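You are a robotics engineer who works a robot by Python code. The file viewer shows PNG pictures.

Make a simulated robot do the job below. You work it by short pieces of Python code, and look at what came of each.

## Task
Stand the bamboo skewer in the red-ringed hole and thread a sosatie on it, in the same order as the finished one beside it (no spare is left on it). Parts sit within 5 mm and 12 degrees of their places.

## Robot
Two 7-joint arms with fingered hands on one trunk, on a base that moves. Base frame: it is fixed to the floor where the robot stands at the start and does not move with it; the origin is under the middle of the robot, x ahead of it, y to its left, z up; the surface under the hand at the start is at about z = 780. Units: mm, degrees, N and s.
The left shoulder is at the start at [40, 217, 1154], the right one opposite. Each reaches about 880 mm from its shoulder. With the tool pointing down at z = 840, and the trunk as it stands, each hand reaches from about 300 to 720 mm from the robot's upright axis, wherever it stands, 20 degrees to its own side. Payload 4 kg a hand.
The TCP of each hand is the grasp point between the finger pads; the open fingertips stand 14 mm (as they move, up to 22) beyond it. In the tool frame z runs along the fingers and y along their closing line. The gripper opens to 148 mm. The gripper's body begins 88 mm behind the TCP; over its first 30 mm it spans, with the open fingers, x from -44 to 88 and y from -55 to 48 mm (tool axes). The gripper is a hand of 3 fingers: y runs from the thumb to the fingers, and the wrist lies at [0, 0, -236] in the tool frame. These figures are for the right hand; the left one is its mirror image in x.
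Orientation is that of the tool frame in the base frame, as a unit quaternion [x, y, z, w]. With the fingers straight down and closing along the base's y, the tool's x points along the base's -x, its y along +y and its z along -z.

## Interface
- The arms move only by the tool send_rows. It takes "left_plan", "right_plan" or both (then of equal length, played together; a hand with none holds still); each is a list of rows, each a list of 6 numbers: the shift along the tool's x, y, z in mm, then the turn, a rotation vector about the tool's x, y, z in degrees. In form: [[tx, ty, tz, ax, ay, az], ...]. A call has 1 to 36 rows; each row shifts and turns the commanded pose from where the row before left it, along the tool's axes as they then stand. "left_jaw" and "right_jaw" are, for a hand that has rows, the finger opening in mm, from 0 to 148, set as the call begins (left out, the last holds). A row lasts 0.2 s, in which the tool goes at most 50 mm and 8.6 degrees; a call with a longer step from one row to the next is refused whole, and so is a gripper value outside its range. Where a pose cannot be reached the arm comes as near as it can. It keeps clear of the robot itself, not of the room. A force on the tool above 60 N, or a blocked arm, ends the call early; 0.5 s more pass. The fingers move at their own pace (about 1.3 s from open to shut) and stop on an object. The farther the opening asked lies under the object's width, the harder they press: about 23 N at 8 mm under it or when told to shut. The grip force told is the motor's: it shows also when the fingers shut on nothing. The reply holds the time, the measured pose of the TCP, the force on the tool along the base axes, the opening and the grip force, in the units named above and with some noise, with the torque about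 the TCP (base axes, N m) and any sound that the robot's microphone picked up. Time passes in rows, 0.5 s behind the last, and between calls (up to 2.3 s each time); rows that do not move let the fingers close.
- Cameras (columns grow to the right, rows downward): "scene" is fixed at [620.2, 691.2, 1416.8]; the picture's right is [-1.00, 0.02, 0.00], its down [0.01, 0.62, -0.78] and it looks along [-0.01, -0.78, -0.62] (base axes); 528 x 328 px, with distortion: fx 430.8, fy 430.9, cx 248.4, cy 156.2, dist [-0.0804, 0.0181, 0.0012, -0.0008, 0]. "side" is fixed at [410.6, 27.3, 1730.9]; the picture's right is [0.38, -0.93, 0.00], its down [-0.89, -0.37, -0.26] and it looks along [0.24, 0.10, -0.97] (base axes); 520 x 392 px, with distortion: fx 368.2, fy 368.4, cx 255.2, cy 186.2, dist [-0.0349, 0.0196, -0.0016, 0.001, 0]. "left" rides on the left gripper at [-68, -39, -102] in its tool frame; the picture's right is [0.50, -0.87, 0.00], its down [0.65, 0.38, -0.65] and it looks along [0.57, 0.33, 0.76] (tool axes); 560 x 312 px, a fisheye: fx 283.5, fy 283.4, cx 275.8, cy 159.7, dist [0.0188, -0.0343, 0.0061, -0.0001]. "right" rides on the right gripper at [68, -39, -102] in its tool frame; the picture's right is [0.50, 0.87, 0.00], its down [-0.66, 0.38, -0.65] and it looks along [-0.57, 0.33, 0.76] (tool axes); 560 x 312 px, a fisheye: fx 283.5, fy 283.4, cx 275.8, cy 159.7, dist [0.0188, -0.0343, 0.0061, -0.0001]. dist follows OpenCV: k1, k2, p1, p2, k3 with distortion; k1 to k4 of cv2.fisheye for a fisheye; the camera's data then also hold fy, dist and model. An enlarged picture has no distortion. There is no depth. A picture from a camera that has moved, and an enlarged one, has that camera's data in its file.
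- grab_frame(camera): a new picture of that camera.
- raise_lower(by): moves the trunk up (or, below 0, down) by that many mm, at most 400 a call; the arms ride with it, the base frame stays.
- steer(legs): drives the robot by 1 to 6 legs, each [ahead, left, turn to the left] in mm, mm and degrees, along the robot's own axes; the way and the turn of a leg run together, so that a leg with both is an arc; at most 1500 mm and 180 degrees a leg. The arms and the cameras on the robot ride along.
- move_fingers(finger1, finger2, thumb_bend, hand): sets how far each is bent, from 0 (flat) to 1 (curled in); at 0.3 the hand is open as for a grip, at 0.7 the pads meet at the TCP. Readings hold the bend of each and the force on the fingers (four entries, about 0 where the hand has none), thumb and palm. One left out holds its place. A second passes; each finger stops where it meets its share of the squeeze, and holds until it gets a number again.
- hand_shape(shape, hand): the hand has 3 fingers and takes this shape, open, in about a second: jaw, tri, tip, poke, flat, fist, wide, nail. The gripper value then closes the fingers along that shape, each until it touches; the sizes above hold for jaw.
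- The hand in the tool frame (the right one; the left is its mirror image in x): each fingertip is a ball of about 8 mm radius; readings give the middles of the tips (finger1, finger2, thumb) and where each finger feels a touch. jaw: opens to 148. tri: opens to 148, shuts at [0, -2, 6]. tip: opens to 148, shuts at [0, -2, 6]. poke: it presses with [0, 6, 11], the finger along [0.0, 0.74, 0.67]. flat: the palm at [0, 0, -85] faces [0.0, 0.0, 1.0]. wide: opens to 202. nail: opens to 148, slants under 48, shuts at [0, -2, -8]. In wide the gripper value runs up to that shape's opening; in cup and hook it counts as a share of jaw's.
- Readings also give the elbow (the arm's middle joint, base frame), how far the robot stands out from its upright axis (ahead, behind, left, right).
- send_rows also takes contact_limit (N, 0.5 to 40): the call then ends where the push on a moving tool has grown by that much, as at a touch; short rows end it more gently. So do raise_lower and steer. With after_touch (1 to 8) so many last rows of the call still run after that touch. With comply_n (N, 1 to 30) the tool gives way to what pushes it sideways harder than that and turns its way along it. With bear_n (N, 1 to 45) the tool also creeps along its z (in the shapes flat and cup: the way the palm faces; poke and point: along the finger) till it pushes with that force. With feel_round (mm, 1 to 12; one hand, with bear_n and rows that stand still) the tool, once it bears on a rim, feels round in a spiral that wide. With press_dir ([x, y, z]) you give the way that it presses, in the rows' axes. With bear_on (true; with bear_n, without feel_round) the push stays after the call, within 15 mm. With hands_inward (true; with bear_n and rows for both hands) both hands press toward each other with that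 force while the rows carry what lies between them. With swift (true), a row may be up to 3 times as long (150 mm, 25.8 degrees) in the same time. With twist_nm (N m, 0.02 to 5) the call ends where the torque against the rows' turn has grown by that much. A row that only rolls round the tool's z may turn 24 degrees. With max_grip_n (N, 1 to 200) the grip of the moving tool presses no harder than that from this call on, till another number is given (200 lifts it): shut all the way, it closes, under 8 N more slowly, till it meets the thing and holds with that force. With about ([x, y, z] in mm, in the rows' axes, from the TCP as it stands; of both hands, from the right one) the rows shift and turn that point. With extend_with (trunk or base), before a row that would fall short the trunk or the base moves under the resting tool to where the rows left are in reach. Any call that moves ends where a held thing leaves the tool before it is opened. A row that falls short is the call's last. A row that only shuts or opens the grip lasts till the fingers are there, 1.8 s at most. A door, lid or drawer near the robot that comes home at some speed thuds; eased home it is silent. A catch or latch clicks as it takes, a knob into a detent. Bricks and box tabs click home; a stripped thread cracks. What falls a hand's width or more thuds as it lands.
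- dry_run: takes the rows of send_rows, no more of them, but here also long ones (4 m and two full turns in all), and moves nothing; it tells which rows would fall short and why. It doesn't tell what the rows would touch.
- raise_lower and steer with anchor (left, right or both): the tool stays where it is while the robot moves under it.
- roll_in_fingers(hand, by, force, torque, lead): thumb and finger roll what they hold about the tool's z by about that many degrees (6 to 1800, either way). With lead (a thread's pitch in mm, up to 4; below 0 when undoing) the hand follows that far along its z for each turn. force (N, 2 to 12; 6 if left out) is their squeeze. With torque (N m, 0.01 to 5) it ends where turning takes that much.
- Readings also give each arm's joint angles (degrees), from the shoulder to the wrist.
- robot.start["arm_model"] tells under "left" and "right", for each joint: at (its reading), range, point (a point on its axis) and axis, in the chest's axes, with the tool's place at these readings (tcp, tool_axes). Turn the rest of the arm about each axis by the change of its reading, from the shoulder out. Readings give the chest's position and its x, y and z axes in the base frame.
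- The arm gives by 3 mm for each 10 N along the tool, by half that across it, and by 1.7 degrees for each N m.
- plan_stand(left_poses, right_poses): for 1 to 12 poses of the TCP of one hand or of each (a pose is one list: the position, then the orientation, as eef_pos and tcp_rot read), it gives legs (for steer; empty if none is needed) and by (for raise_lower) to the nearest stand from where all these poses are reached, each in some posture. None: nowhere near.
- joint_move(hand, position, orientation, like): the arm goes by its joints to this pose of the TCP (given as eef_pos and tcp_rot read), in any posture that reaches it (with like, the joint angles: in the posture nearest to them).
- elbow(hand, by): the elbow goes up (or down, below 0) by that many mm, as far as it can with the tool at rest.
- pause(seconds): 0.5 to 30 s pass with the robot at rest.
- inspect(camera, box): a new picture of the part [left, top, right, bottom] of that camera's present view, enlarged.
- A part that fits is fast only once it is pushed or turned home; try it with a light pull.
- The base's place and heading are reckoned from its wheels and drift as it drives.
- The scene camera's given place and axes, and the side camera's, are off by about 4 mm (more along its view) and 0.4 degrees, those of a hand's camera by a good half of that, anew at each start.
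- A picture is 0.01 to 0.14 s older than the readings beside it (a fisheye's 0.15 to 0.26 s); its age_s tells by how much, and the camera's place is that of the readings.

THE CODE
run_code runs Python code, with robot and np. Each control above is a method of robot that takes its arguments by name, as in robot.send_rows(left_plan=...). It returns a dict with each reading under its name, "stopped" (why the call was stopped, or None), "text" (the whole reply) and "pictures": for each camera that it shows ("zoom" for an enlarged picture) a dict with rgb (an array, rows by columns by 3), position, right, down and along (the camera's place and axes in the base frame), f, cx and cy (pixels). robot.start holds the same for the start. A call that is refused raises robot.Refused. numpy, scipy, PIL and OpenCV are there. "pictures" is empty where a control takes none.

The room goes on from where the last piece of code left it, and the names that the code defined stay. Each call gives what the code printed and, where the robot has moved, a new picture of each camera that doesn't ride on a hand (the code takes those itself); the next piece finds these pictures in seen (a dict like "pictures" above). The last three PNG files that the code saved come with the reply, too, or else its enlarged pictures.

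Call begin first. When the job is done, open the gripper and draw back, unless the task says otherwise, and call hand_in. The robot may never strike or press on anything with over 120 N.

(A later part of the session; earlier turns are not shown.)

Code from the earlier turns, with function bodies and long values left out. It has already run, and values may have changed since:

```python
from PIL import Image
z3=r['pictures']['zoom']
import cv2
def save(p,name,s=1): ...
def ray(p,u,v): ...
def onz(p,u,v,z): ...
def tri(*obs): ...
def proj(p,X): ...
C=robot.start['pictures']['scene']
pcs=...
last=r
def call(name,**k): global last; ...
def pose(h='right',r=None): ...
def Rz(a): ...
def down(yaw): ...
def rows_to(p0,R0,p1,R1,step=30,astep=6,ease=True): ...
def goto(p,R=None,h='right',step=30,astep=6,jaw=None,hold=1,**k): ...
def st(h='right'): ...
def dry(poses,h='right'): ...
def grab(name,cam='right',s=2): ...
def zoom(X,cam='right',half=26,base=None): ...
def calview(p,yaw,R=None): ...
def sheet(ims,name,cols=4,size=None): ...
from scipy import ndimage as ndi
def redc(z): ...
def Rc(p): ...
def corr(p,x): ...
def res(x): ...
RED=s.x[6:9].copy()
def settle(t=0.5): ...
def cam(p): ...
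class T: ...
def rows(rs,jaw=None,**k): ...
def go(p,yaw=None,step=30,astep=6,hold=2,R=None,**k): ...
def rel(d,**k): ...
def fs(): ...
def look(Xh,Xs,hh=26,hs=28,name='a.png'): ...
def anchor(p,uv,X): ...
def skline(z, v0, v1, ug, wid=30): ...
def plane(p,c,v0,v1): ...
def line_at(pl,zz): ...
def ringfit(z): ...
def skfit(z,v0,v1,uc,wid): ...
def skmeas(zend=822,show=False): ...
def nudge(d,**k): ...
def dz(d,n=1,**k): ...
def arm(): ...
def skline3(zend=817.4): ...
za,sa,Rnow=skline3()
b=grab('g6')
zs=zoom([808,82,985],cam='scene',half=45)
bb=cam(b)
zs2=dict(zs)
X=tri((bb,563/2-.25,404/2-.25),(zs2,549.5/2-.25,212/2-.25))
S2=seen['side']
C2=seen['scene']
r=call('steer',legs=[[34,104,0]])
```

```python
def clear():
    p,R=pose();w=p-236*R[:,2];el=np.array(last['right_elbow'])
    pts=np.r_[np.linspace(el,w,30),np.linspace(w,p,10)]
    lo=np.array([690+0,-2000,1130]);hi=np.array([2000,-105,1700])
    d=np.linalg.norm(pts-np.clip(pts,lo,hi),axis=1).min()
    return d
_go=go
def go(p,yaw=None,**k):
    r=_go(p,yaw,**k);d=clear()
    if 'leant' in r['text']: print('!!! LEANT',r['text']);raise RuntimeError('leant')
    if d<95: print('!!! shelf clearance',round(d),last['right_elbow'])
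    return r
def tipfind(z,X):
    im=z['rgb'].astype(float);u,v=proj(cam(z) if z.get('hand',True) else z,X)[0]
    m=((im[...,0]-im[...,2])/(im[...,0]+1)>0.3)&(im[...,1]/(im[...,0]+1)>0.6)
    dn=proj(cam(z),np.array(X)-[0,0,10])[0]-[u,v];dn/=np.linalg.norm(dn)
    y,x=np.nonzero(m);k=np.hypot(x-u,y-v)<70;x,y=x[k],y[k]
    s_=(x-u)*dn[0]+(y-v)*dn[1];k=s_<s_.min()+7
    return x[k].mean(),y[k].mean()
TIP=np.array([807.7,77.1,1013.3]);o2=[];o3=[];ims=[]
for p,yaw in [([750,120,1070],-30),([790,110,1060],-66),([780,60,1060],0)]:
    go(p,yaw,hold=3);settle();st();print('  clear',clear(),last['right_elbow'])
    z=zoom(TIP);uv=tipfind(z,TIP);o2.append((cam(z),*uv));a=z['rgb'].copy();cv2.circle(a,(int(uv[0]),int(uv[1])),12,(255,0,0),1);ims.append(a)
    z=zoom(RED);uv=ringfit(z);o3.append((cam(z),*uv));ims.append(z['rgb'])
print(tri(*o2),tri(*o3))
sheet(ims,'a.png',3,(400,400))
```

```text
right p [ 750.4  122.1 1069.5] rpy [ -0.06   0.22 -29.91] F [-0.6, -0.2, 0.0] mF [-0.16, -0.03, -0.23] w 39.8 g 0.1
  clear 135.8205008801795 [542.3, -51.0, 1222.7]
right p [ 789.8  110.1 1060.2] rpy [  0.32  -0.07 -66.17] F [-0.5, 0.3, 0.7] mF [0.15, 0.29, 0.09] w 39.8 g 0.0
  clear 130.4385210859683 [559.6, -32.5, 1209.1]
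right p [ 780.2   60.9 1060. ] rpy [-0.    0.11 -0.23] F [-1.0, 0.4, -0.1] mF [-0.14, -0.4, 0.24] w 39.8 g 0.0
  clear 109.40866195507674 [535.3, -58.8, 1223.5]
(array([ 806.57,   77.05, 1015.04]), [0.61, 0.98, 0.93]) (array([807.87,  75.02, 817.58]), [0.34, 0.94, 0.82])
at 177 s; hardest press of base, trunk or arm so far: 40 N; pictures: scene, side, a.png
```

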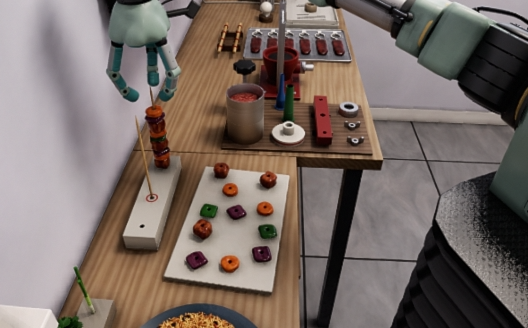

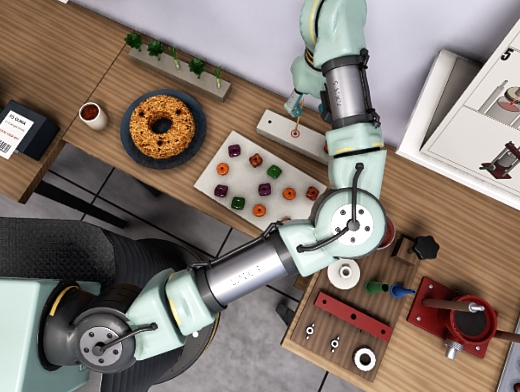

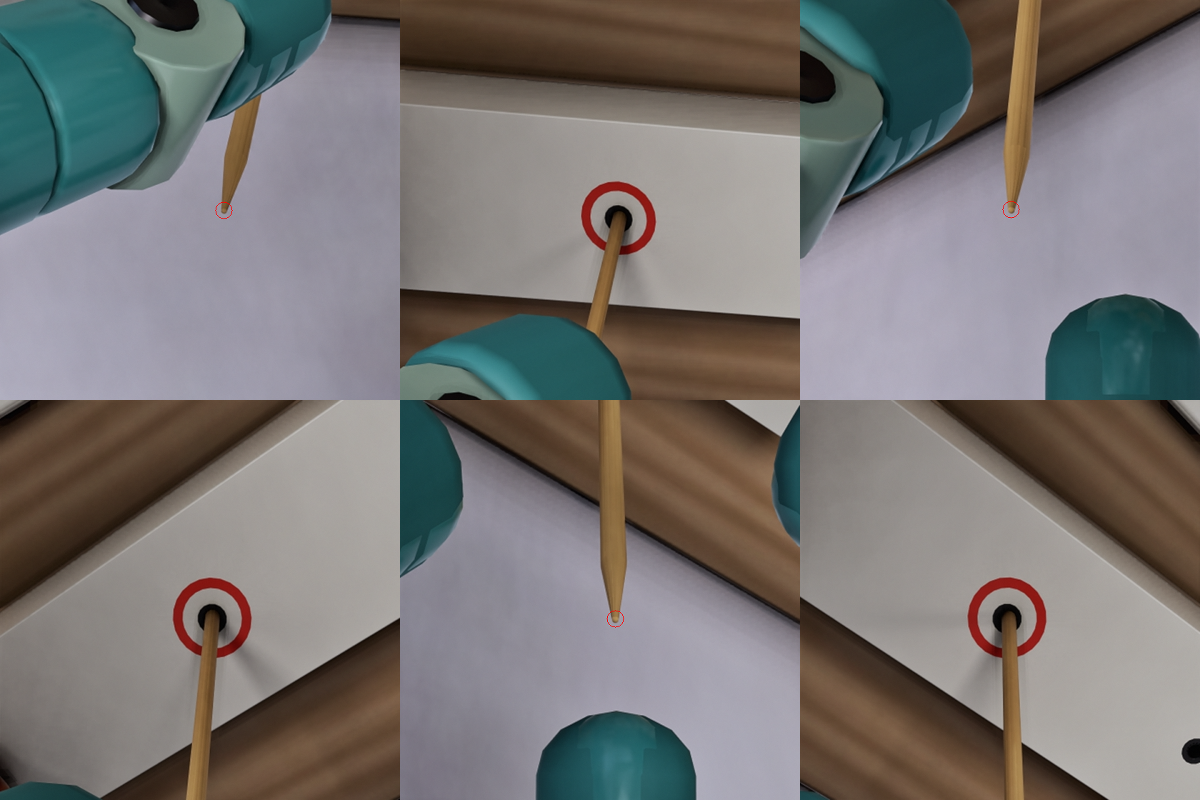

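```python
RED=np.array([807.8,75.2,817.5]);TIP=np.array([807.0,76.8,1014.3])
PC={n:onz(z3,u,v,815 if 'meat' in n else 805)+[0,0,-5] for n,(u,v) in pcs.items()}
go([640,110,1060],-30)
sv=[]
for p,yaw in [([590,100,930],-30),([620,10,930],45),([610,190,930],-85)]:
    go(p,yaw,hold=3,jaw=148);settle();st();print('  clear',clear(),last['right_elbow'])
    b=robot.grab_frame(camera='right')['pictures']['right']
    sv.append(dict(b=b,z={n:zoom(X,base=b) for n,X in PC.items()}))
for i,v in enumerate(sv):
    sheet([v['z'][n]['rgb'][80:480,80:480] if v['z'][n] else np.zeros((400,400,3)) for n in PC],f's{i}.png',4,(300,300))
print(list(PC))
```

```text
right p [591.3  98.8 930.5] rpy [ -0.28   0.16 -29.8 ] F [0.5, 0.4, -0.1] mF [-0.27, 0.1, 0.2] w 147.0 g 0.1
  clear 193.58897020865822 [437.5, -137.3, 1153.3]
right p [619.6  10.5 930. ] rpy [ 0.32 -0.13 45.03] F [-0.1, 0.0, -0.2] mF [-0.2, 0.11, 0.02] w 147.0 g 0.1
  clear 133.45234273291982 [392.7, -155.9, 1154.6]
  >> right hand out of reach, approached as far as the arm can: row 23 (row 23: joint 5, 7 at its end (1 is at the shoulder); short by 4.0 mm and 2.0 degrees)
  pose off by [  1.5 -11.8   0.3]
right p [611.5 178.7 930.3] rpy [ -0.07   0.09 -76.93] F [-0.5, -0.7, 0.4] mF [0.36, 0.27, 0.02] w 147.0 g 0.0
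  clear 190.81997689943765 [519.6, -55.4, 1041.6]
['onion1', 'meat1', 'pep1', 'apr1', 'onion2', 'pep2', 'onion3', 'apr2', 'apr3', 'meat2', 'meat3']
at 192 s; hardest press of base, trunk or arm so far: 40 N; pictures: scene, side, s0.png, s1.png, s2.png
```

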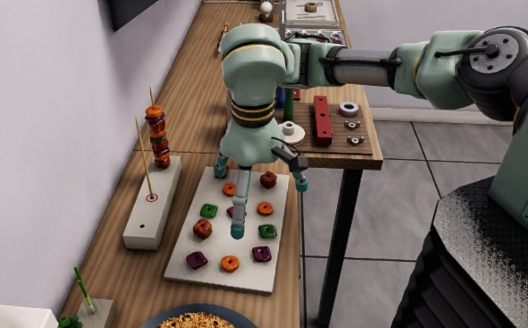

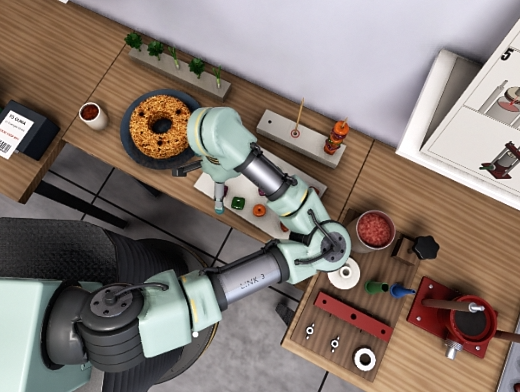

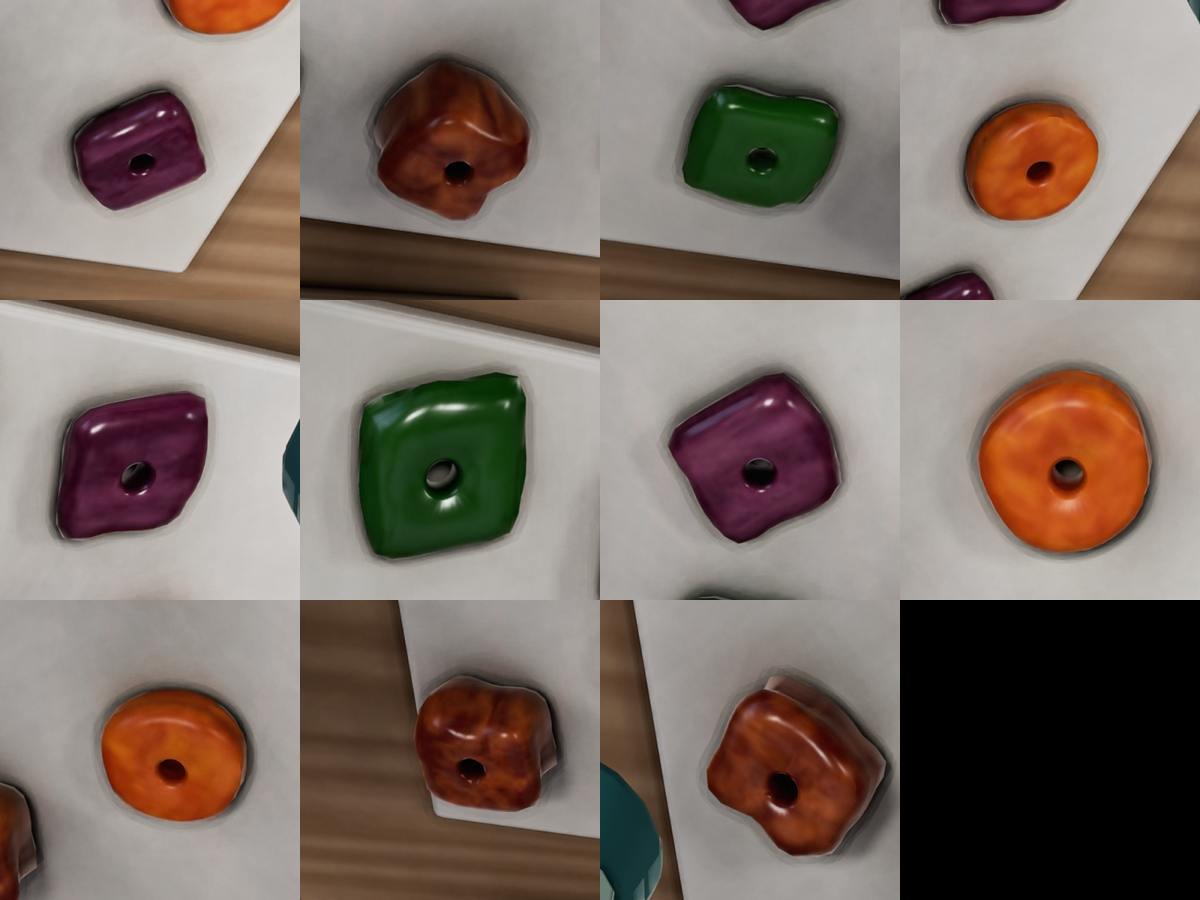

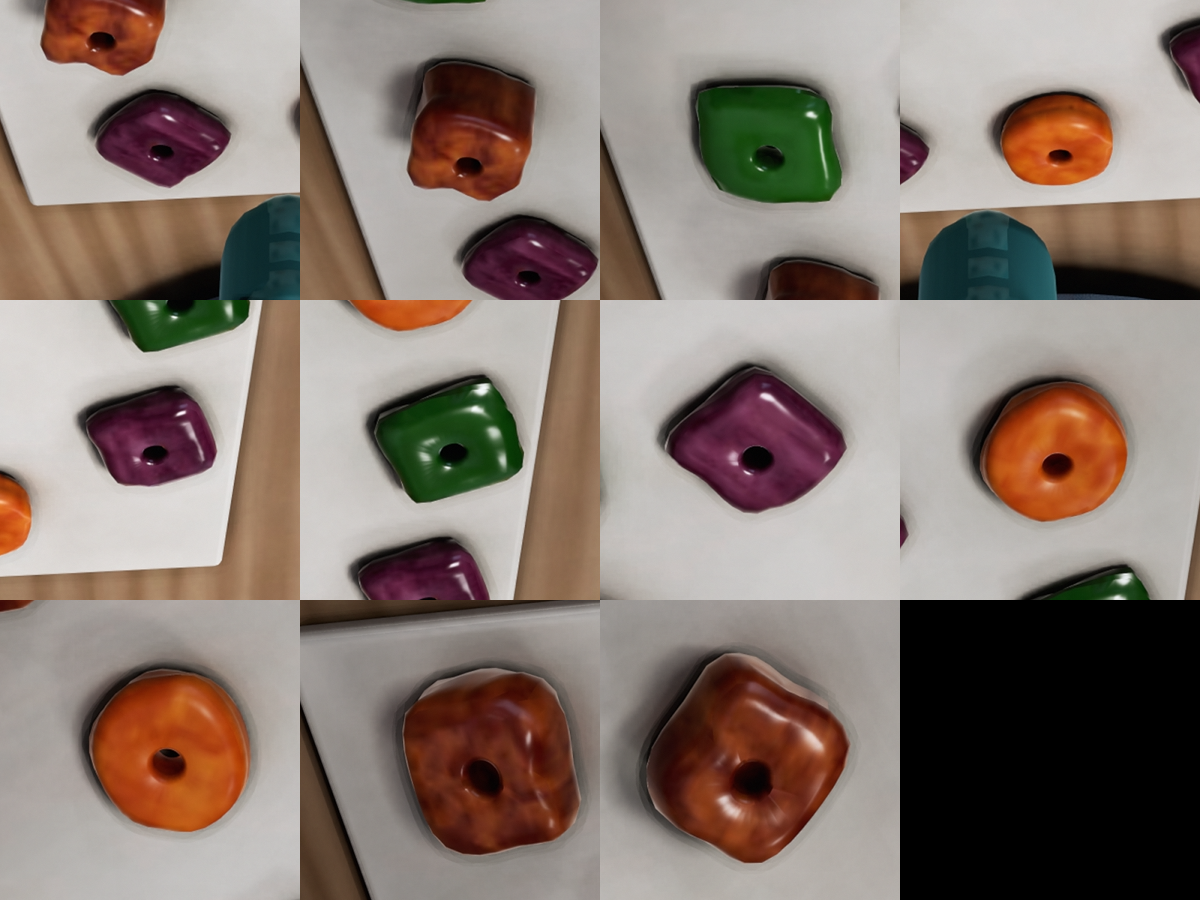

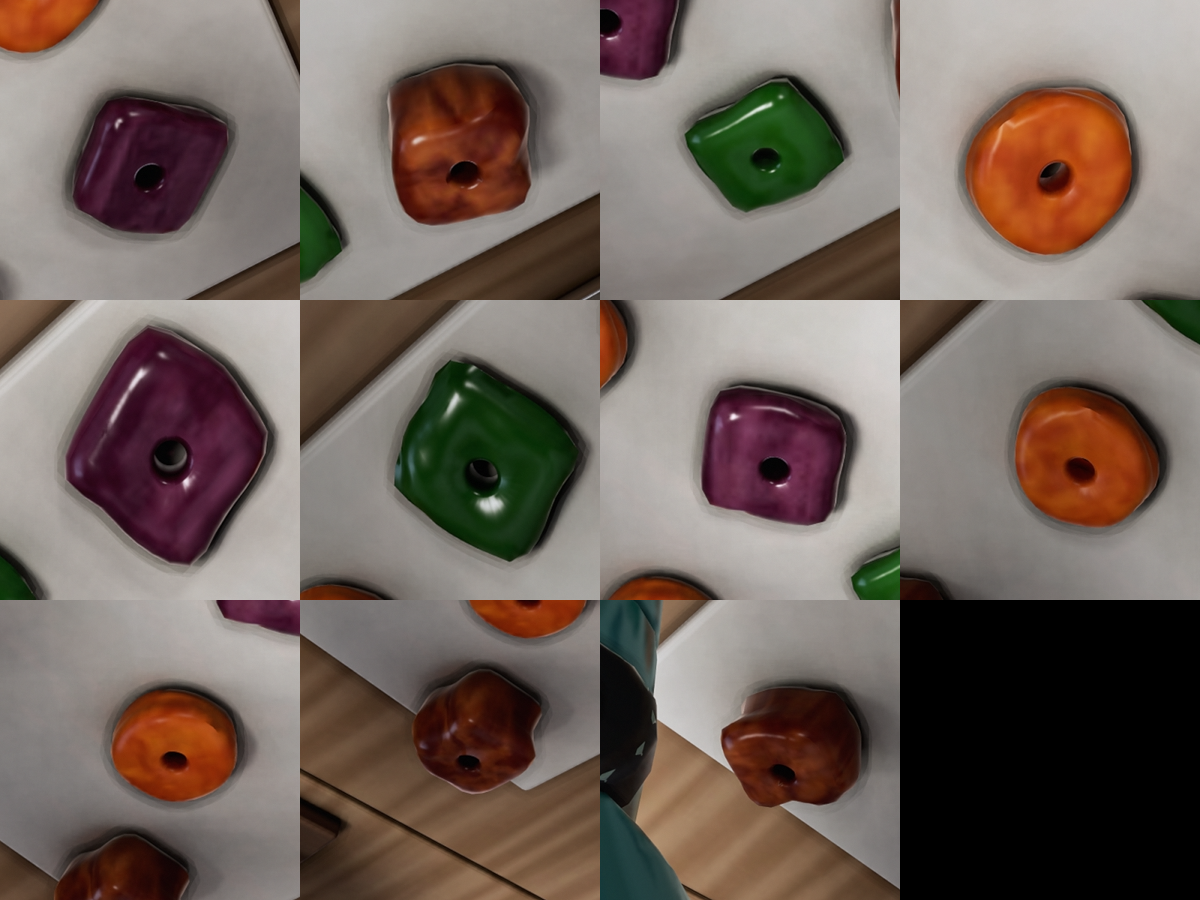

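```python
go([610,150,940],-20);st();arm();print(last['right_joint angles'])
hp=[[(142,163),(458,173),(762,160),(1040,172),(137,478),(441,476),(759,473),(1068,475),(171,771),(471,770),(782,790)],
[(162,152),(467,167),(768,158),(1060,156),(155,454),(453,454),(757,459),(1057,466),(168,765),(483,778),(752,779)],
[(149,177),(463,174),(765,160),(1054,177),(170,460),(482,476),(774,470),(1080,470),(174,761),(468,762),(783,774)]]
HC={}
for j,n in enumerate(PC):
    X,e_=tri(*[(cam(sv[i]['z'][n]),80+(hp[i][j][0]%300)*4/3-.5,80+(hp[i][j][1]%300)*4/3-.5) for i in range(3)]);HC[n]=X;print(n,X,e_)
def ortho(z,c,zz,half=30,res=0.2):
    g=np.arange(-half,half,res);A,B=np.meshgrid(g,g)
    P=np.c_[c[0]-B.ravel(),c[1]-A.ravel(),np.full(A.size,zz)]   # up = +x, left = +y
    uv=proj(z,P).astype(np.float32).reshape(A.shape+(2,))
    return cv2.remap(z['rgb'],uv[...,0],uv[...,1],cv2.INTER_LINEAR)
def satm(im):
    im=im.astype(float);return ndi.binary_fill_holes((im.max(2)-im.min(2))/(im.max(2)+8)>0.3)
ims=[];OUT={}
for n in PC:
    zz=HC[n][2]-(10 if 'meat' in n else 4)
    o=[ortho(cam(sv[i]['z'][n]),HC[n],zz) for i in range(3)]
    m=satm(o[0])&satm(o[1])&satm(o[2]);lab,_=ndi.label(m);m=lab==lab[150,150]
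    cnt=max(cv2.findContours(m.astype(np.uint8),cv2.RETR_EXTERNAL,cv2.CHAIN_APPROX_NONE)[0],key=len)[:,0]
    xy=np.c_[30-cnt[:,1]*.2,30-cnt[:,0]*.2];OUT[n]=xy
    rc=cv2.minAreaRect(xy.astype(np.float32));print(n,np.round(rc[0],1),np.round(rc[1],1),round(rc[2],1))
    a=np.mean(o,0).astype(np.uint8);cv2.polylines(a,[cnt],True,(0,0,255),1);ims.append(a)
sheet(ims,'a.png',4)
# board corners
print(tri((cam(sv[0]['z']['onion1']),80+184*4/3,80+272*4/3),(cam(sv[1]['z']['onion1']),80+33*4/3,80+205*4/3)))
print(tri((cam(sv[0]['z']['meat2']),80+136*4/3,80+216*4/3),(cam(sv[2]['z']['meat2']),80+226*4/3,80+190*4/3)))
```

```text
pose off by [  4.6 -12.3  -0.1]
right p [614.6 137.7 939.9] rpy [ -0.15   0.33 -12.74] F [-0.6, 0.5, -0.2] mF [0.01, 0.19, 0.27] w 147.0 g 0.0
  elbow [489.5, -101.3, 1103.6] chest [165.6, 381.8, 1157.3] [0.0028, 0.0009, 1.0] ['hardest press of base, trunk or arm so far: 40 N']
[49.3, 74.8, -37.7, 128.3, -139.9, 134.4, 122.1]
onion1 [709.52 210.27 800.28] [0.47, 0.69, 0.82]
meat1 [703.57 145.93 814.32] [0.32, 0.31, 0.42]
pep1 [696.21  90.09 799.17] [0.23, 0.48, 0.63]
apr1 [650.39 219.56 800.96] [0.39, 0.77, 0.68]
onion2 [594.72 198.82 800.52] [0.39, 1.05, 0.82]
pep2 [581.64 144.14 798.9 ] [0.39, 0.9, 0.95]
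onion3 [641.58  95.43 800.17] [0.28, 0.73, 0.73]
apr2 [584.68  87.02 800.79] [0.13, 0.84, 0.71]
apr3 [655.44  31.21 800.86] [0.23, 0.56, 0.65]
meat2 [676.27 -24.11 813.6 ] [0.14, 0.55, 0.5]
meat3 [575.26   8.41 813.92] [0.38, 1.12, 0.79]
onion1 [1.2 0.2] [33.3 33.3] 34.7
meat1 [-0.2  1. ] [31.2 31.7] 53.7
pep1 [-0.1 -0.1] [33.  32.8] 75.1
apr1 [-0.1  0.4] [32. 33.] 90.0
onion2 [-0.9 -0. ] [30.2 33.1] 10.8
pep2 [-0.5  0.2] [31.4 33.8] 11.5
onion3 [-0.3 -0.2] [30.8 33.5] 30.7
apr2 [ 0.3 -0.3] [30.6 33.8] 21.0
apr3 [0. 0.] [32.6 34.9] 26.6
meat2 [0.3 0.3] [33.7 34.6] 77.1
meat3 [-1.3  0.6] [31.5 35.1] 45.0
(array([764.07, 239.5 , 789.33]), [0.18, 0.18])
(array([714.71, -54.92, 787.  ]), [0.1, 0.1])
at 195 s; hardest press of base, trunk or arm so far: 40 N; pictures: scene, side, a.png
```

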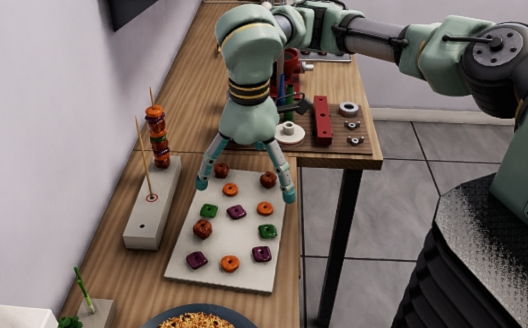

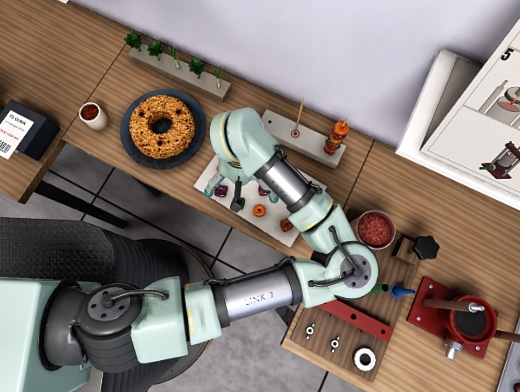

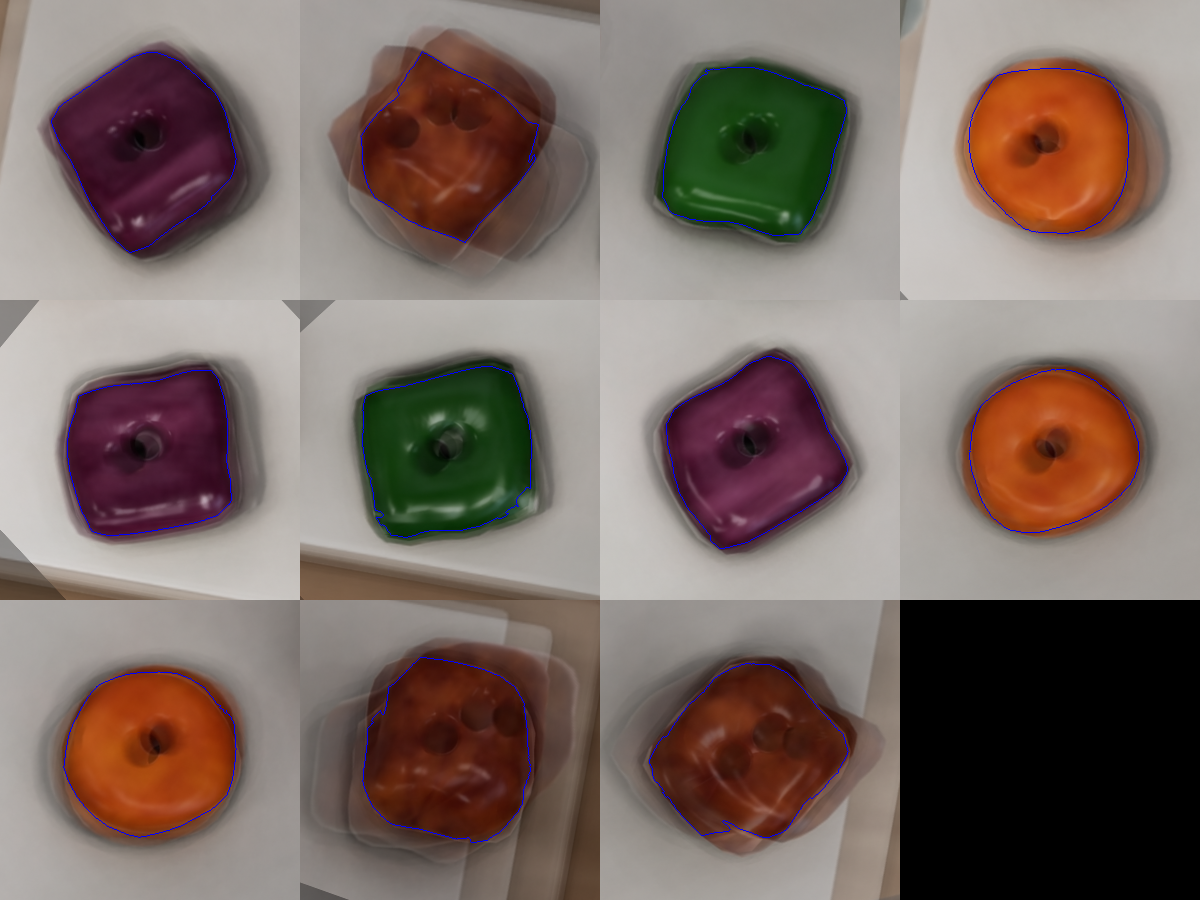

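```python
def sync(): T.p,T.R=pose();T.n=1
sync()
_rows=rows
def rows(rs,jaw=None,**k):
    r=_rows(rs,jaw,**k)
    if 'leant' in r['text']: print('!!! LEANT',r['text']);raise RuntimeError('leant')
    if 'out of reach' in r['text']: sync();raise RuntimeError('out of reach')
    return r
BZ=788.5
# face directions of the square pieces from the outline's 4th harmonic
PHI={}
for n,xy in OUT.items():
    a=np.arctan2(xy[:,1],xy[:,0]);rr_=np.hypot(*xy.T);g=np.linspace(-np.pi,np.pi,360,endpoint=False)
    o=np.argsort(a);rg=np.interp(g,a[o],rr_[o],period=2*np.pi);c=(rg*np.exp(4j*g)).mean()
    PHI[n]=(np.degrees(np.angle(c))/4+45)%90;print(n,round(PHI[n],1),round(2*abs(c),2),round(rg.mean(),1))
onboard=set(HC)
def fingerpts(c,yaw,w,zc):
    r0=w/2+8;pts=[]
    prof=np.r_[np.linspace([r0,0],[r0+19,14],6),np.linspace([r0+19,14],[r0+30,50],6)]
    for az in np.radians(np.array([30,150,270])+yaw):
        pts+=[[c[0]+r*np.cos(az),c[1]+r*np.sin(az),zc+h] for r,h in prof]
    return np.array(pts)
def gclear(n,yaw,w=52):
    P=fingerpts(HC[n],yaw,w,BZ+(15 if 'meat' in n else 9));d=99
    for m in onboard-{n}:
        xy=OUT[m][::8]+HC[m][:2]
        dh=np.linalg.norm(P[:,None,:2]-xy[None],axis=2).min(1);dv=np.maximum(0,P[:,2]-HC[m][2]-1)
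        d=min(d,np.hypot(dh,dv).min()-10)
    dh=np.maximum(0,(775+(P[:,1]-75)*.085)-P[:,0]);d=min(d,np.hypot(dh,np.maximum(0,P[:,2]-818)).min()-10)
    return d
def yaws(n):
    c=np.arange(-40,85,5.) if 'apr' in n else [y for y in PHI[n]+30*np.arange(-5,4) if -42<y<85]
    return [(round(float(y),1),round(float(gclear(n,y)),1)) for y in c]
for n in HC: print(n,sorted(yaws(n),key=lambda t:-t[1])[:4])
```

```text
onion1 31.1 1.34 17.4
meat1 54.9 1.22 16.4
pep1 75.0 1.63 17.3
apr1 89.3 0.42 16.6
onion2 6.9 1.68 16.8
pep2 10.5 1.42 17.2
onion3 27.2 1.68 17.1
apr2 21.8 0.45 16.4
apr3 17.4 0.07 16.7
meat2 76.7 0.84 17.5
meat3 50.6 0.88 17.2
onion1 [(61.1, 11.0), (-28.9, 0.2), (31.1, -7.0), (1.1, -9.0)]
meat1 [(24.9, 5.5), (-35.1, 0.8), (84.9, 0.8), (54.9, -0.3)]
pep1 [(-15.0, 5.5), (75.0, -6.9), (15.0, -7.9), (45.0, -8.3)]
apr1 [(5.0, 14.8), (0.0, 12.1), (10.0, 11.5), (-5.0, 8.5)]
onion2 [(36.9, 15.0), (66.9, 6.7), (6.9, -4.4), (-23.1, -7.2)]
pep2 [(70.5, -2.6), (-19.5, -3.2), (40.5, -8.3), (10.5, -8.4)]
onion3 [(-2.8, -1.5), (57.2, -4.1), (27.2, -6.6), (-32.8, -7.7)]
apr2 [(20.0, 9.2), (25.0, 6.2), (15.0, 5.9), (10.0, 2.7)]
apr3 [(-15.0, 7.3), (-20.0, 5.2), (-10.0, 3.1), (-25.0, 1.7)]
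meat2 [(16.7, 21.8), (46.7, 9.0), (-13.3, 3.1), (76.7, -3.6)]
meat3 [(20.6, 21.7), (-39.4, 18.9), (80.6, 18.9), (-9.4, 11.1)]
at 195 s; hardest press of base, trunk or arm so far: 40 N; pictures: none, as the robot has not moved
```

```python
def holefind(z,uv,rad):
    # dark blob of about radius rad (px) near uv
    g=z['rgb'].astype(float).max(2)
    gl=np.log(g+8)
    from scipy.ndimage import gaussian_filter as gf
    d=gf(gl,rad*0.55)-gf(gl,rad*1.3)
    y,x=np.mgrid[:g.shape[0],:g.shape[1]];d[np.hypot(x-uv[0],y-uv[1])>2.2*rad]=9
    j,i=np.unravel_index(d.argmin(),d.shape)
    return float(i),float(j)
def mark(im,uv,c=(0,255,255),r=10):
    cv2.drawMarker(im,(int(round(uv[0])),int(round(uv[1]))),c,cv2.MARKER_CROSS,r,1);return im
def seepiece(n,half=45):
    z=cam(zoom(HC[n],half=half));uv0=proj(z,HC[n])[0]
    rad=3.2*z['f']/((HC[n]-z['position'])@z['along']);uv=holefind(z,uv0,rad)
    X=onz(z,*uv,HC[n][2]);p,R=pose()
    # where the hand's axis meets that height, from the camera's own pose
    Rm=np.array([[0.5,0.866,0],[-0.656,0.378,-0.653],[-0.566,0.327,0.757]]).T
    U,_,V=np.linalg.svd(Rm);Rm=U@V
    a=z['rgb'].copy();mark(a,uv);mark(a,proj(z,[T.p[0],T.p[1],HC[n][2]])[0],(255,255,255))
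    print(n,'seen at',X,'survey',HC[n],'T',T.p,'meas',p)
    return X,a
def gtarget(n,yaw):
    c=HC[n].copy()
    if 'apr' not in n:
        for az in np.array([30,150,270])+yaw:
            if abs((az-PHI[n]+45)%90-45)<8: c[:2]-=1.5*np.array([np.cos(np.radians(az)),np.sin(np.radians(az))])
    return c
def hover(n,yaw,w=54):
    c=gtarget(n,yaw)
    go([c[0],c[1],900],yaw,jaw=w,hold=0,max_grip_n=200)
    go([c[0],c[1],HC[n][2]+24],yaw,step=12,hold=3);st();arm()
    X,a=seepiece(n,60);zs=zoom(HC[n]+[-3,0,20],cam='scene',half=40,base=C)
    sheet([a,cv2.resize(zs['rgb'][:,100:428],(560,560))],'a.png',2)
    return X
n,yaw='meat3',20.6
X=hover(n,yaw)
```

```text
right p [575.3   7.6 837.3] rpy [ 0.21 -0.15 20.28] F [-0.6, -0.3, -0.6] mF [0.04, 0.04, -0.32] w 53.7 g 0.1
  elbow [386.5, -155.6, 1205.8] chest [165.0, 379.4, 1154.8] [0.0024, 0.0004, 1.0] ['hardest press of base, trunk or arm so far: 40 N']
meat3 seen at [575.48   7.49 813.92] survey [575.26   8.41 813.92] T [574.64   7.37 837.71] meas [575.3   7.6 837.3]
at 200 s; hardest press of base, trunk or arm so far: 40 N; pictures: scene, side, a.png
```

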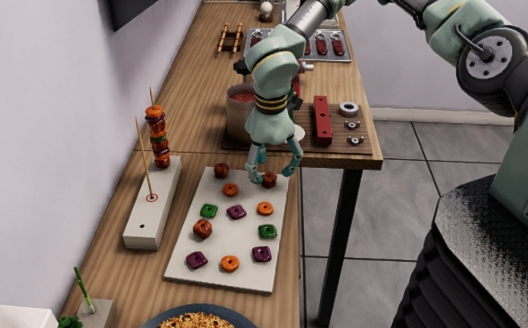

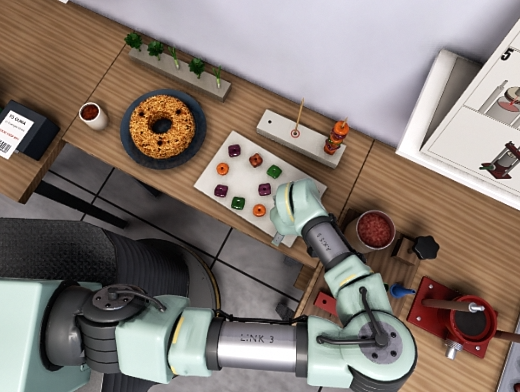

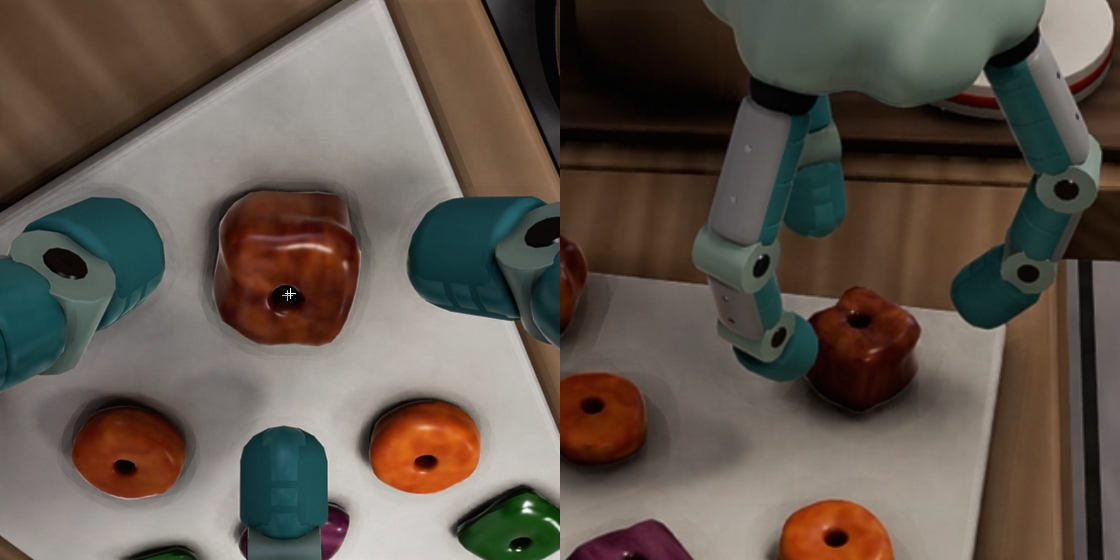

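```python
def held(name='a.png',off=(-3,0,0)):
    z=robot.inspect(camera='right',box=[215,85,345,215])['pictures']['zoom']
    zs=zoom(T.p+off,cam='scene',half=35,base=C)
    return [z['rgb'],cv2.resize(zs['rgb'][:,100:428],(560,560))]
c=gtarget(n,yaw)
go([c[0],c[1],809.5],yaw,step=4,contact_limit=3);st();fs()
rows([[0]*6]*10,jaw=0,max_grip_n=6);st();fs()
i1=held()
rel([0,0,25],step=5);st();fs()
sheet(i1+held(),'a.png',2)
```

```text
right p [575.5   7.7 810. ] rpy [ 0.21 -0.15 20.28] F [0.4, -0.1, 0.1] mF [0.13, 0.52, 0.34] w 53.7 g 0.1
  tips [[29.2, 16.8, 5.6], [-30.4, 16.8, 5.7], [0.4, -34.7, 5.6]] ff [0.1, 0.0, 0.0, 0.0, 0.1, 0.1] {}
right p [575.5   7.7 810. ] rpy [ 0.21 -0.15 20.28] F [-0.3, 0.2, 0.1] mF [-0.05, -0.1, -0.04] w 26.9 g 4.0
  tips [[20.9, 12.9, 6.7], [-19.5, 11.8, 6.1], [-0.6, -19.2, 5.9]] ff [3.9, 2.8, 0.0, 0.1, 4.1, 0.0] {'right_touch': [[15.5, 9.8, 6.4], [-13.9, 9.0, 6.8], [2.2, -12.9, 5.9]]}
right p [574.9   8.5 835.2] rpy [ 0.19 -0.27 20.28] F [0.0, -0.5, -0.9] mF [0.14, 0.0, 0.0] w 27.0 g 4.7
  tips [[20.9, 12.9, 6.7], [-19.5, 12.1, 5.0], [-0.6, -19.2, 5.9]] ff [4.7, 3.5, 0.0, 0.1, 4.8, 0.1] {'right_touch': [[17.1, 7.9, 6.0], [-13.9, 8.6, 5.3], [2.3, -14.0, 6.1]]}
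at 208 s; hardest press of base, trunk or arm so far: 40 N; pictures: scene, side, a.png
```

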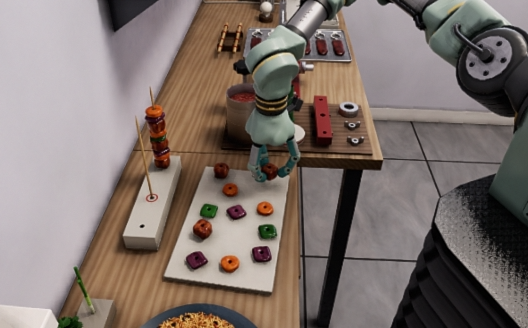

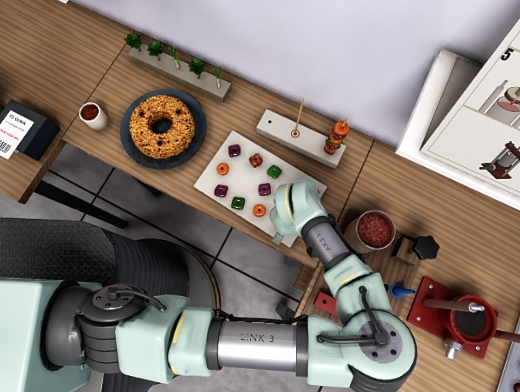

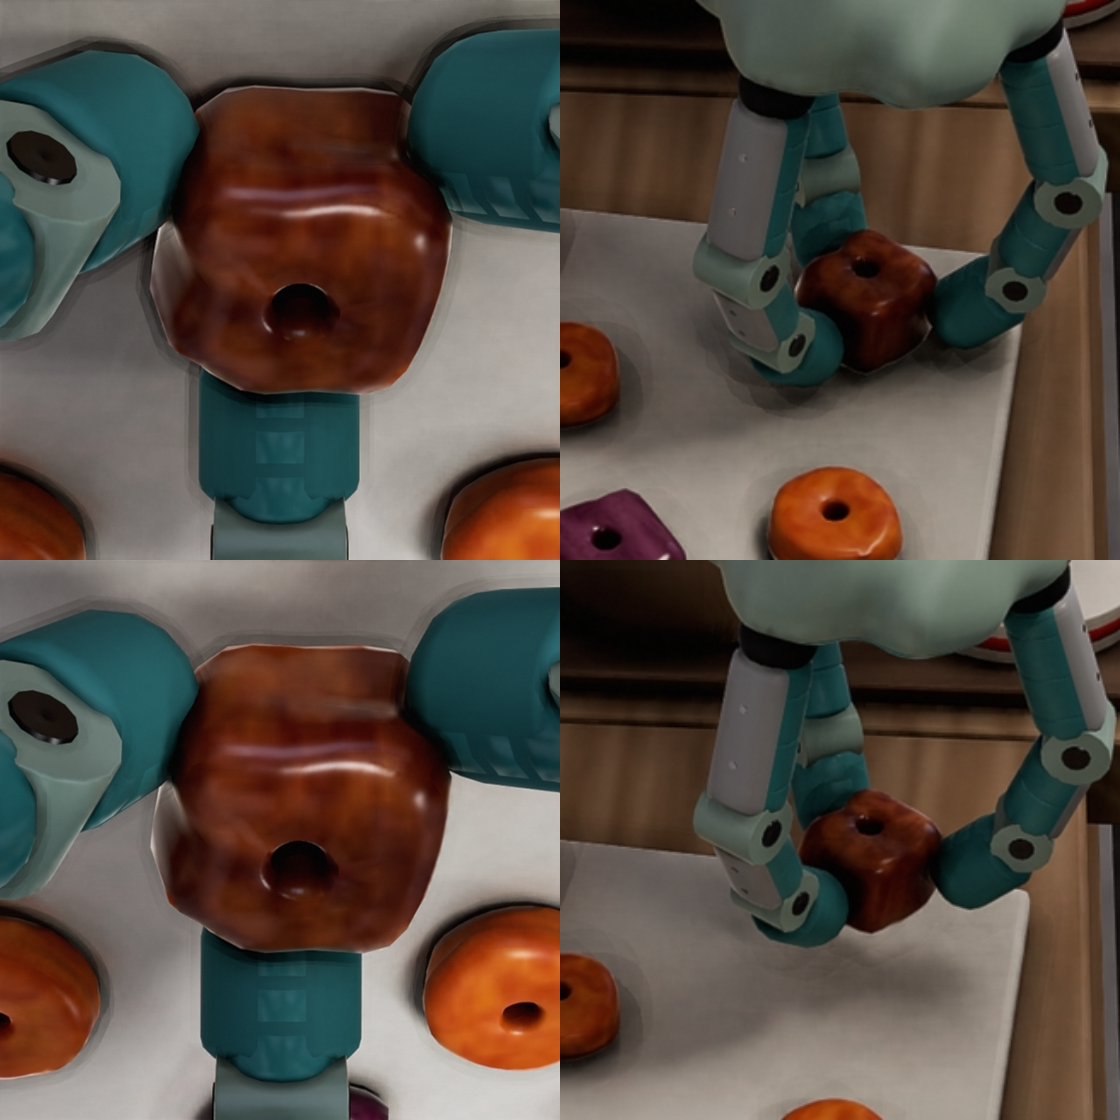

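```python
YT=22
def carry(zh=1076):
    go([min(T.p[0],680),np.clip(T.p[1],70,160),960],YT,step=25,hold=0)
    go([720,90,zh],YT,step=25,hold=0)
    go([TIP[0],TIP[1],zh],YT,step=15,hold=3);settle();st();fs();print('  clear',clear())
SB=[118,98,176,134]
def pair():
    z=cam(robot.inspect(camera='right',box=[228,85,328,185])['pictures']['zoom'])
    zs=zoom([TIP[0]-3.5,TIP[1],(T.p[2]+TIP[2])/2+5],cam='scene',half=27,base=C)
    return z,zs
def show(z,zs,mz=(),ms=(),name='a.png'):
    a=z['rgb'].copy();b=cv2.resize(zs['rgb'],(1056,656),interpolation=cv2.INTER_CUBIC)
    for uv in mz: mark(a,uv)
    for uv in ms: mark(b,(uv[0]*2+.5,uv[1]*2+.5))
    im=np.zeros((656,1216,3),np.uint8);im[:560,:560]=a;im[:,560:]=b[:,200:856];Image.fromarray(im).save(name)
def s2(u,v): return ((u-560+200-.5)/2,(v-.5)/2)
carry();z,zs=pair();show(z,zs);print(proj(z,TIP))
```

```text
right p [ 807.1   75.5 1076.8] rpy [-0.16 -0.2  21.9 ] F [0.1, 0.0, -0.2] mF [-0.11, -0.33, 0.02] w 27.1 g 5.6
  tips [[20.8, 13.2, 5.6], [-19.7, 12.4, 5.5], [-0.6, -19.2, 5.9]] ff [5.9, 3.9, 0.0, 0.1, 6.1, 0.0] {'right_touch': [[16.1, 8.0, 5.3], [-13.6, 9.2, 4.3], [2.2, -13.6, 6.3]]}
  clear 122.72079369207866
[[276.56  21.77]]
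at 216 s; hardest press of base, trunk or arm so far: 40 N; pictures: scene, side, a.png
```

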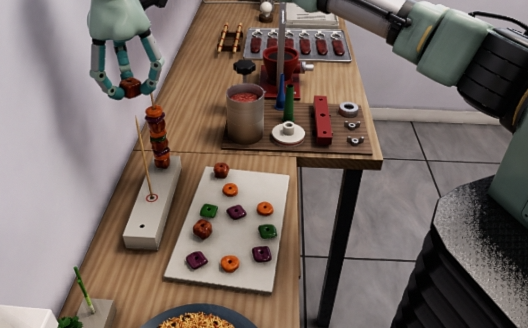

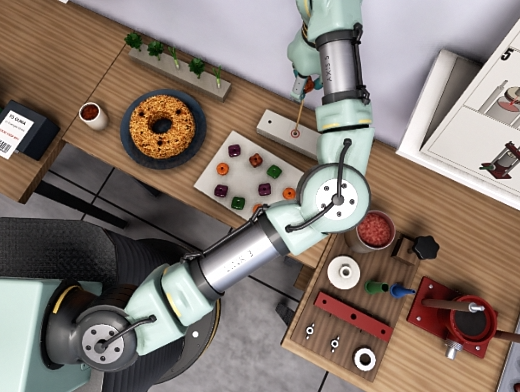

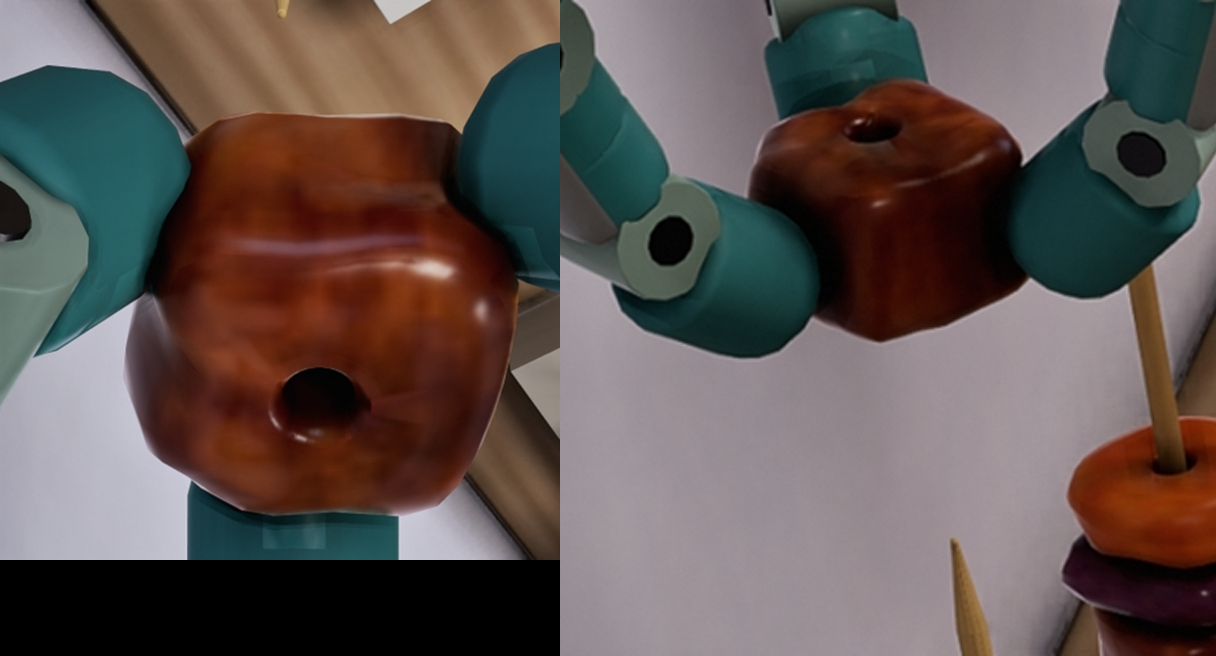

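```python
def offs(z,zs,tz,hz,ts,hs):
    za=anchor(z,tz,TIP);sa=anchor(zs,ts,TIP)
    X,e_=tri((za,*hz),(sa,*hs));T.sa=sa['position']
    print('tip seen at',onz(z,*tz,TIP[2]),'| hole-tip',X-TIP,e_,'| hole-T',X-T.p)
    return X-TIP
d=offs(z,zs,(281.5,15),(320,402),s2(954,540),s2(873,129))
hb=26   # piece height
gap=d[2]-hb
rel([-d[0],-d[1],-(gap-16)],step=6,hold=3);settle();st()
z,zs=pair();show(z,zs)
```

```text
tip seen at [ 806.04   76.49 1014.3 ] | hole-tip [-1.11  3.07 67.46] [0.31, 0.31] | hole-T [-1.13  3.22  5.65]
right p [ 808.4   74.5 1051.9] rpy [-0.16 -0.2  21.9 ] F [0.4, -0.3, 0.8] mF [0.32, 0.17, 0.06] w 27.9 g 5.8
at 219 s; hardest press of base, trunk or arm so far: 40 N; pictures: scene, side, a.png
```

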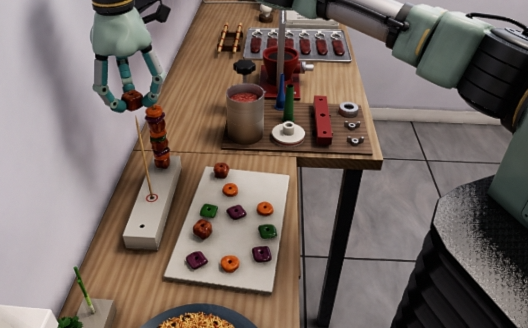

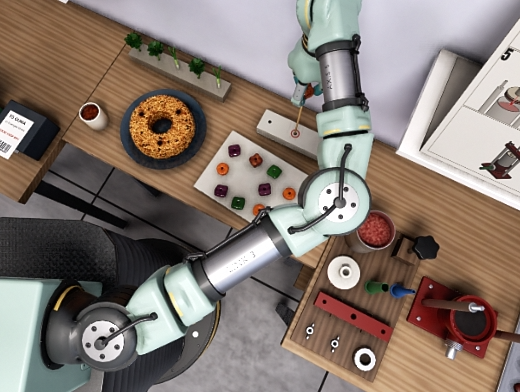

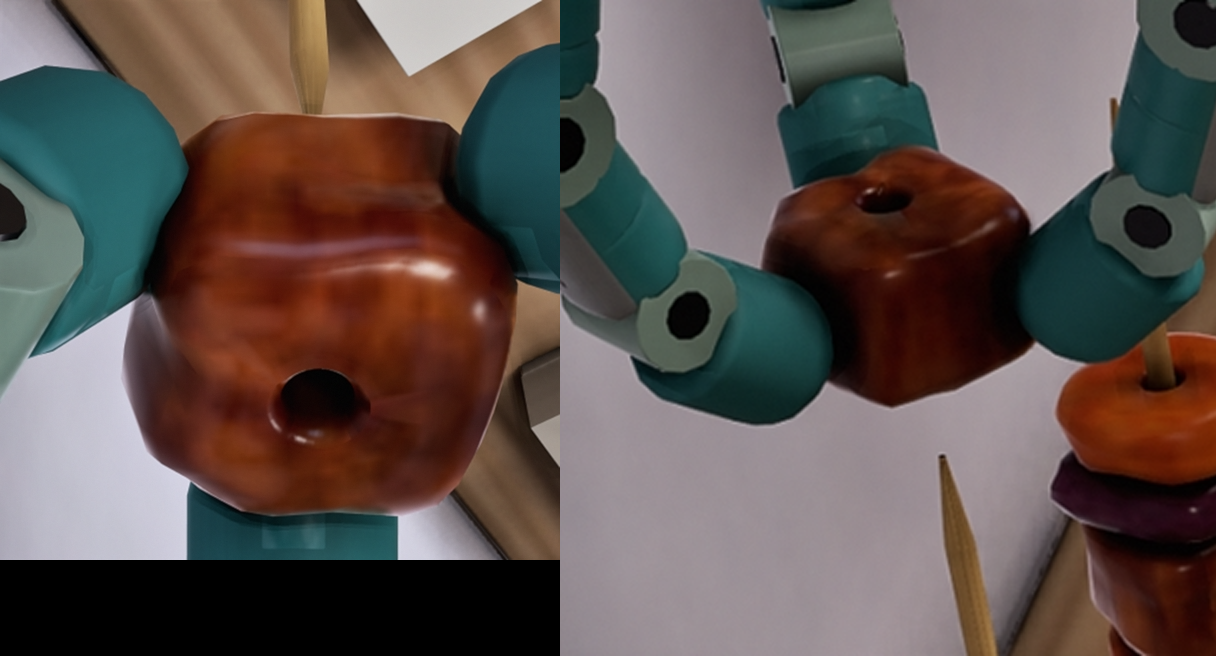

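```python
def lat(z,zs,tz,hz,ts,hs):
    A=[];b=[]
    for p,t_,h_ in [(z,tz,hz),(zs,ts,hs)]:
        o,dt=ray(p,*t_);_,dh=ray(p,*h_)
        D=np.linalg.norm((TIP-o)[:2]);ut=dt[:2]/np.linalg.norm(dt[:2]);uh=dh[:2]/np.linalg.norm(dh[:2])
        nn=np.array([-ut[1],ut[0]]);A.append(nn);b.append(D*(uh@nn))
    d=np.linalg.solve(A,b);print('lateral hole-tip',d,np.array(b));return d
d=lat(z,zs,(314,135),(319.5,403),s2(942,456),s2(884,200))
if np.linalg.norm(d)<2:
    r=rel([-d[0]*.7,-d[1]*.7,-13],step=3,hold=1,contact_limit=2);st()
    r=rel([0,0,-20],step=1.5,hold=2,contact_limit=2);st();fs()
    z,zs=pair();show(z,zs)
```

```text
lateral hole-tip [0.91 0.58] [-0.42  1.04]
right p [ 807.7   73.6 1038.2] rpy [-0.04 -0.23 21.79] F [-0.2, 0.3, 0.5] mF None w 28.5 g 6.0
right p [ 807.8   73.2 1018.4] rpy [-0.04 -0.23 21.79] F [-0.5, -0.5, -0.8] mF [-0.24, -0.15, -0.26] w 27.3 g 5.6
  tips [[21.2, 12.3, 6.3], [-18.7, 12.2, 6.2], [-0.6, -19.2, 5.9]] ff [6.3, 3.4, 0.0, 0.0, 6.0, 0.0] {'right_touch': [[17.5, 8.4, 5.6], [-14.5, 9.2, 5.8], [2.1, -14.1, 5.7]]}
at 225 s; hardest press of base, trunk or arm so far: 40 N; pictures: scene, side, a.png
```

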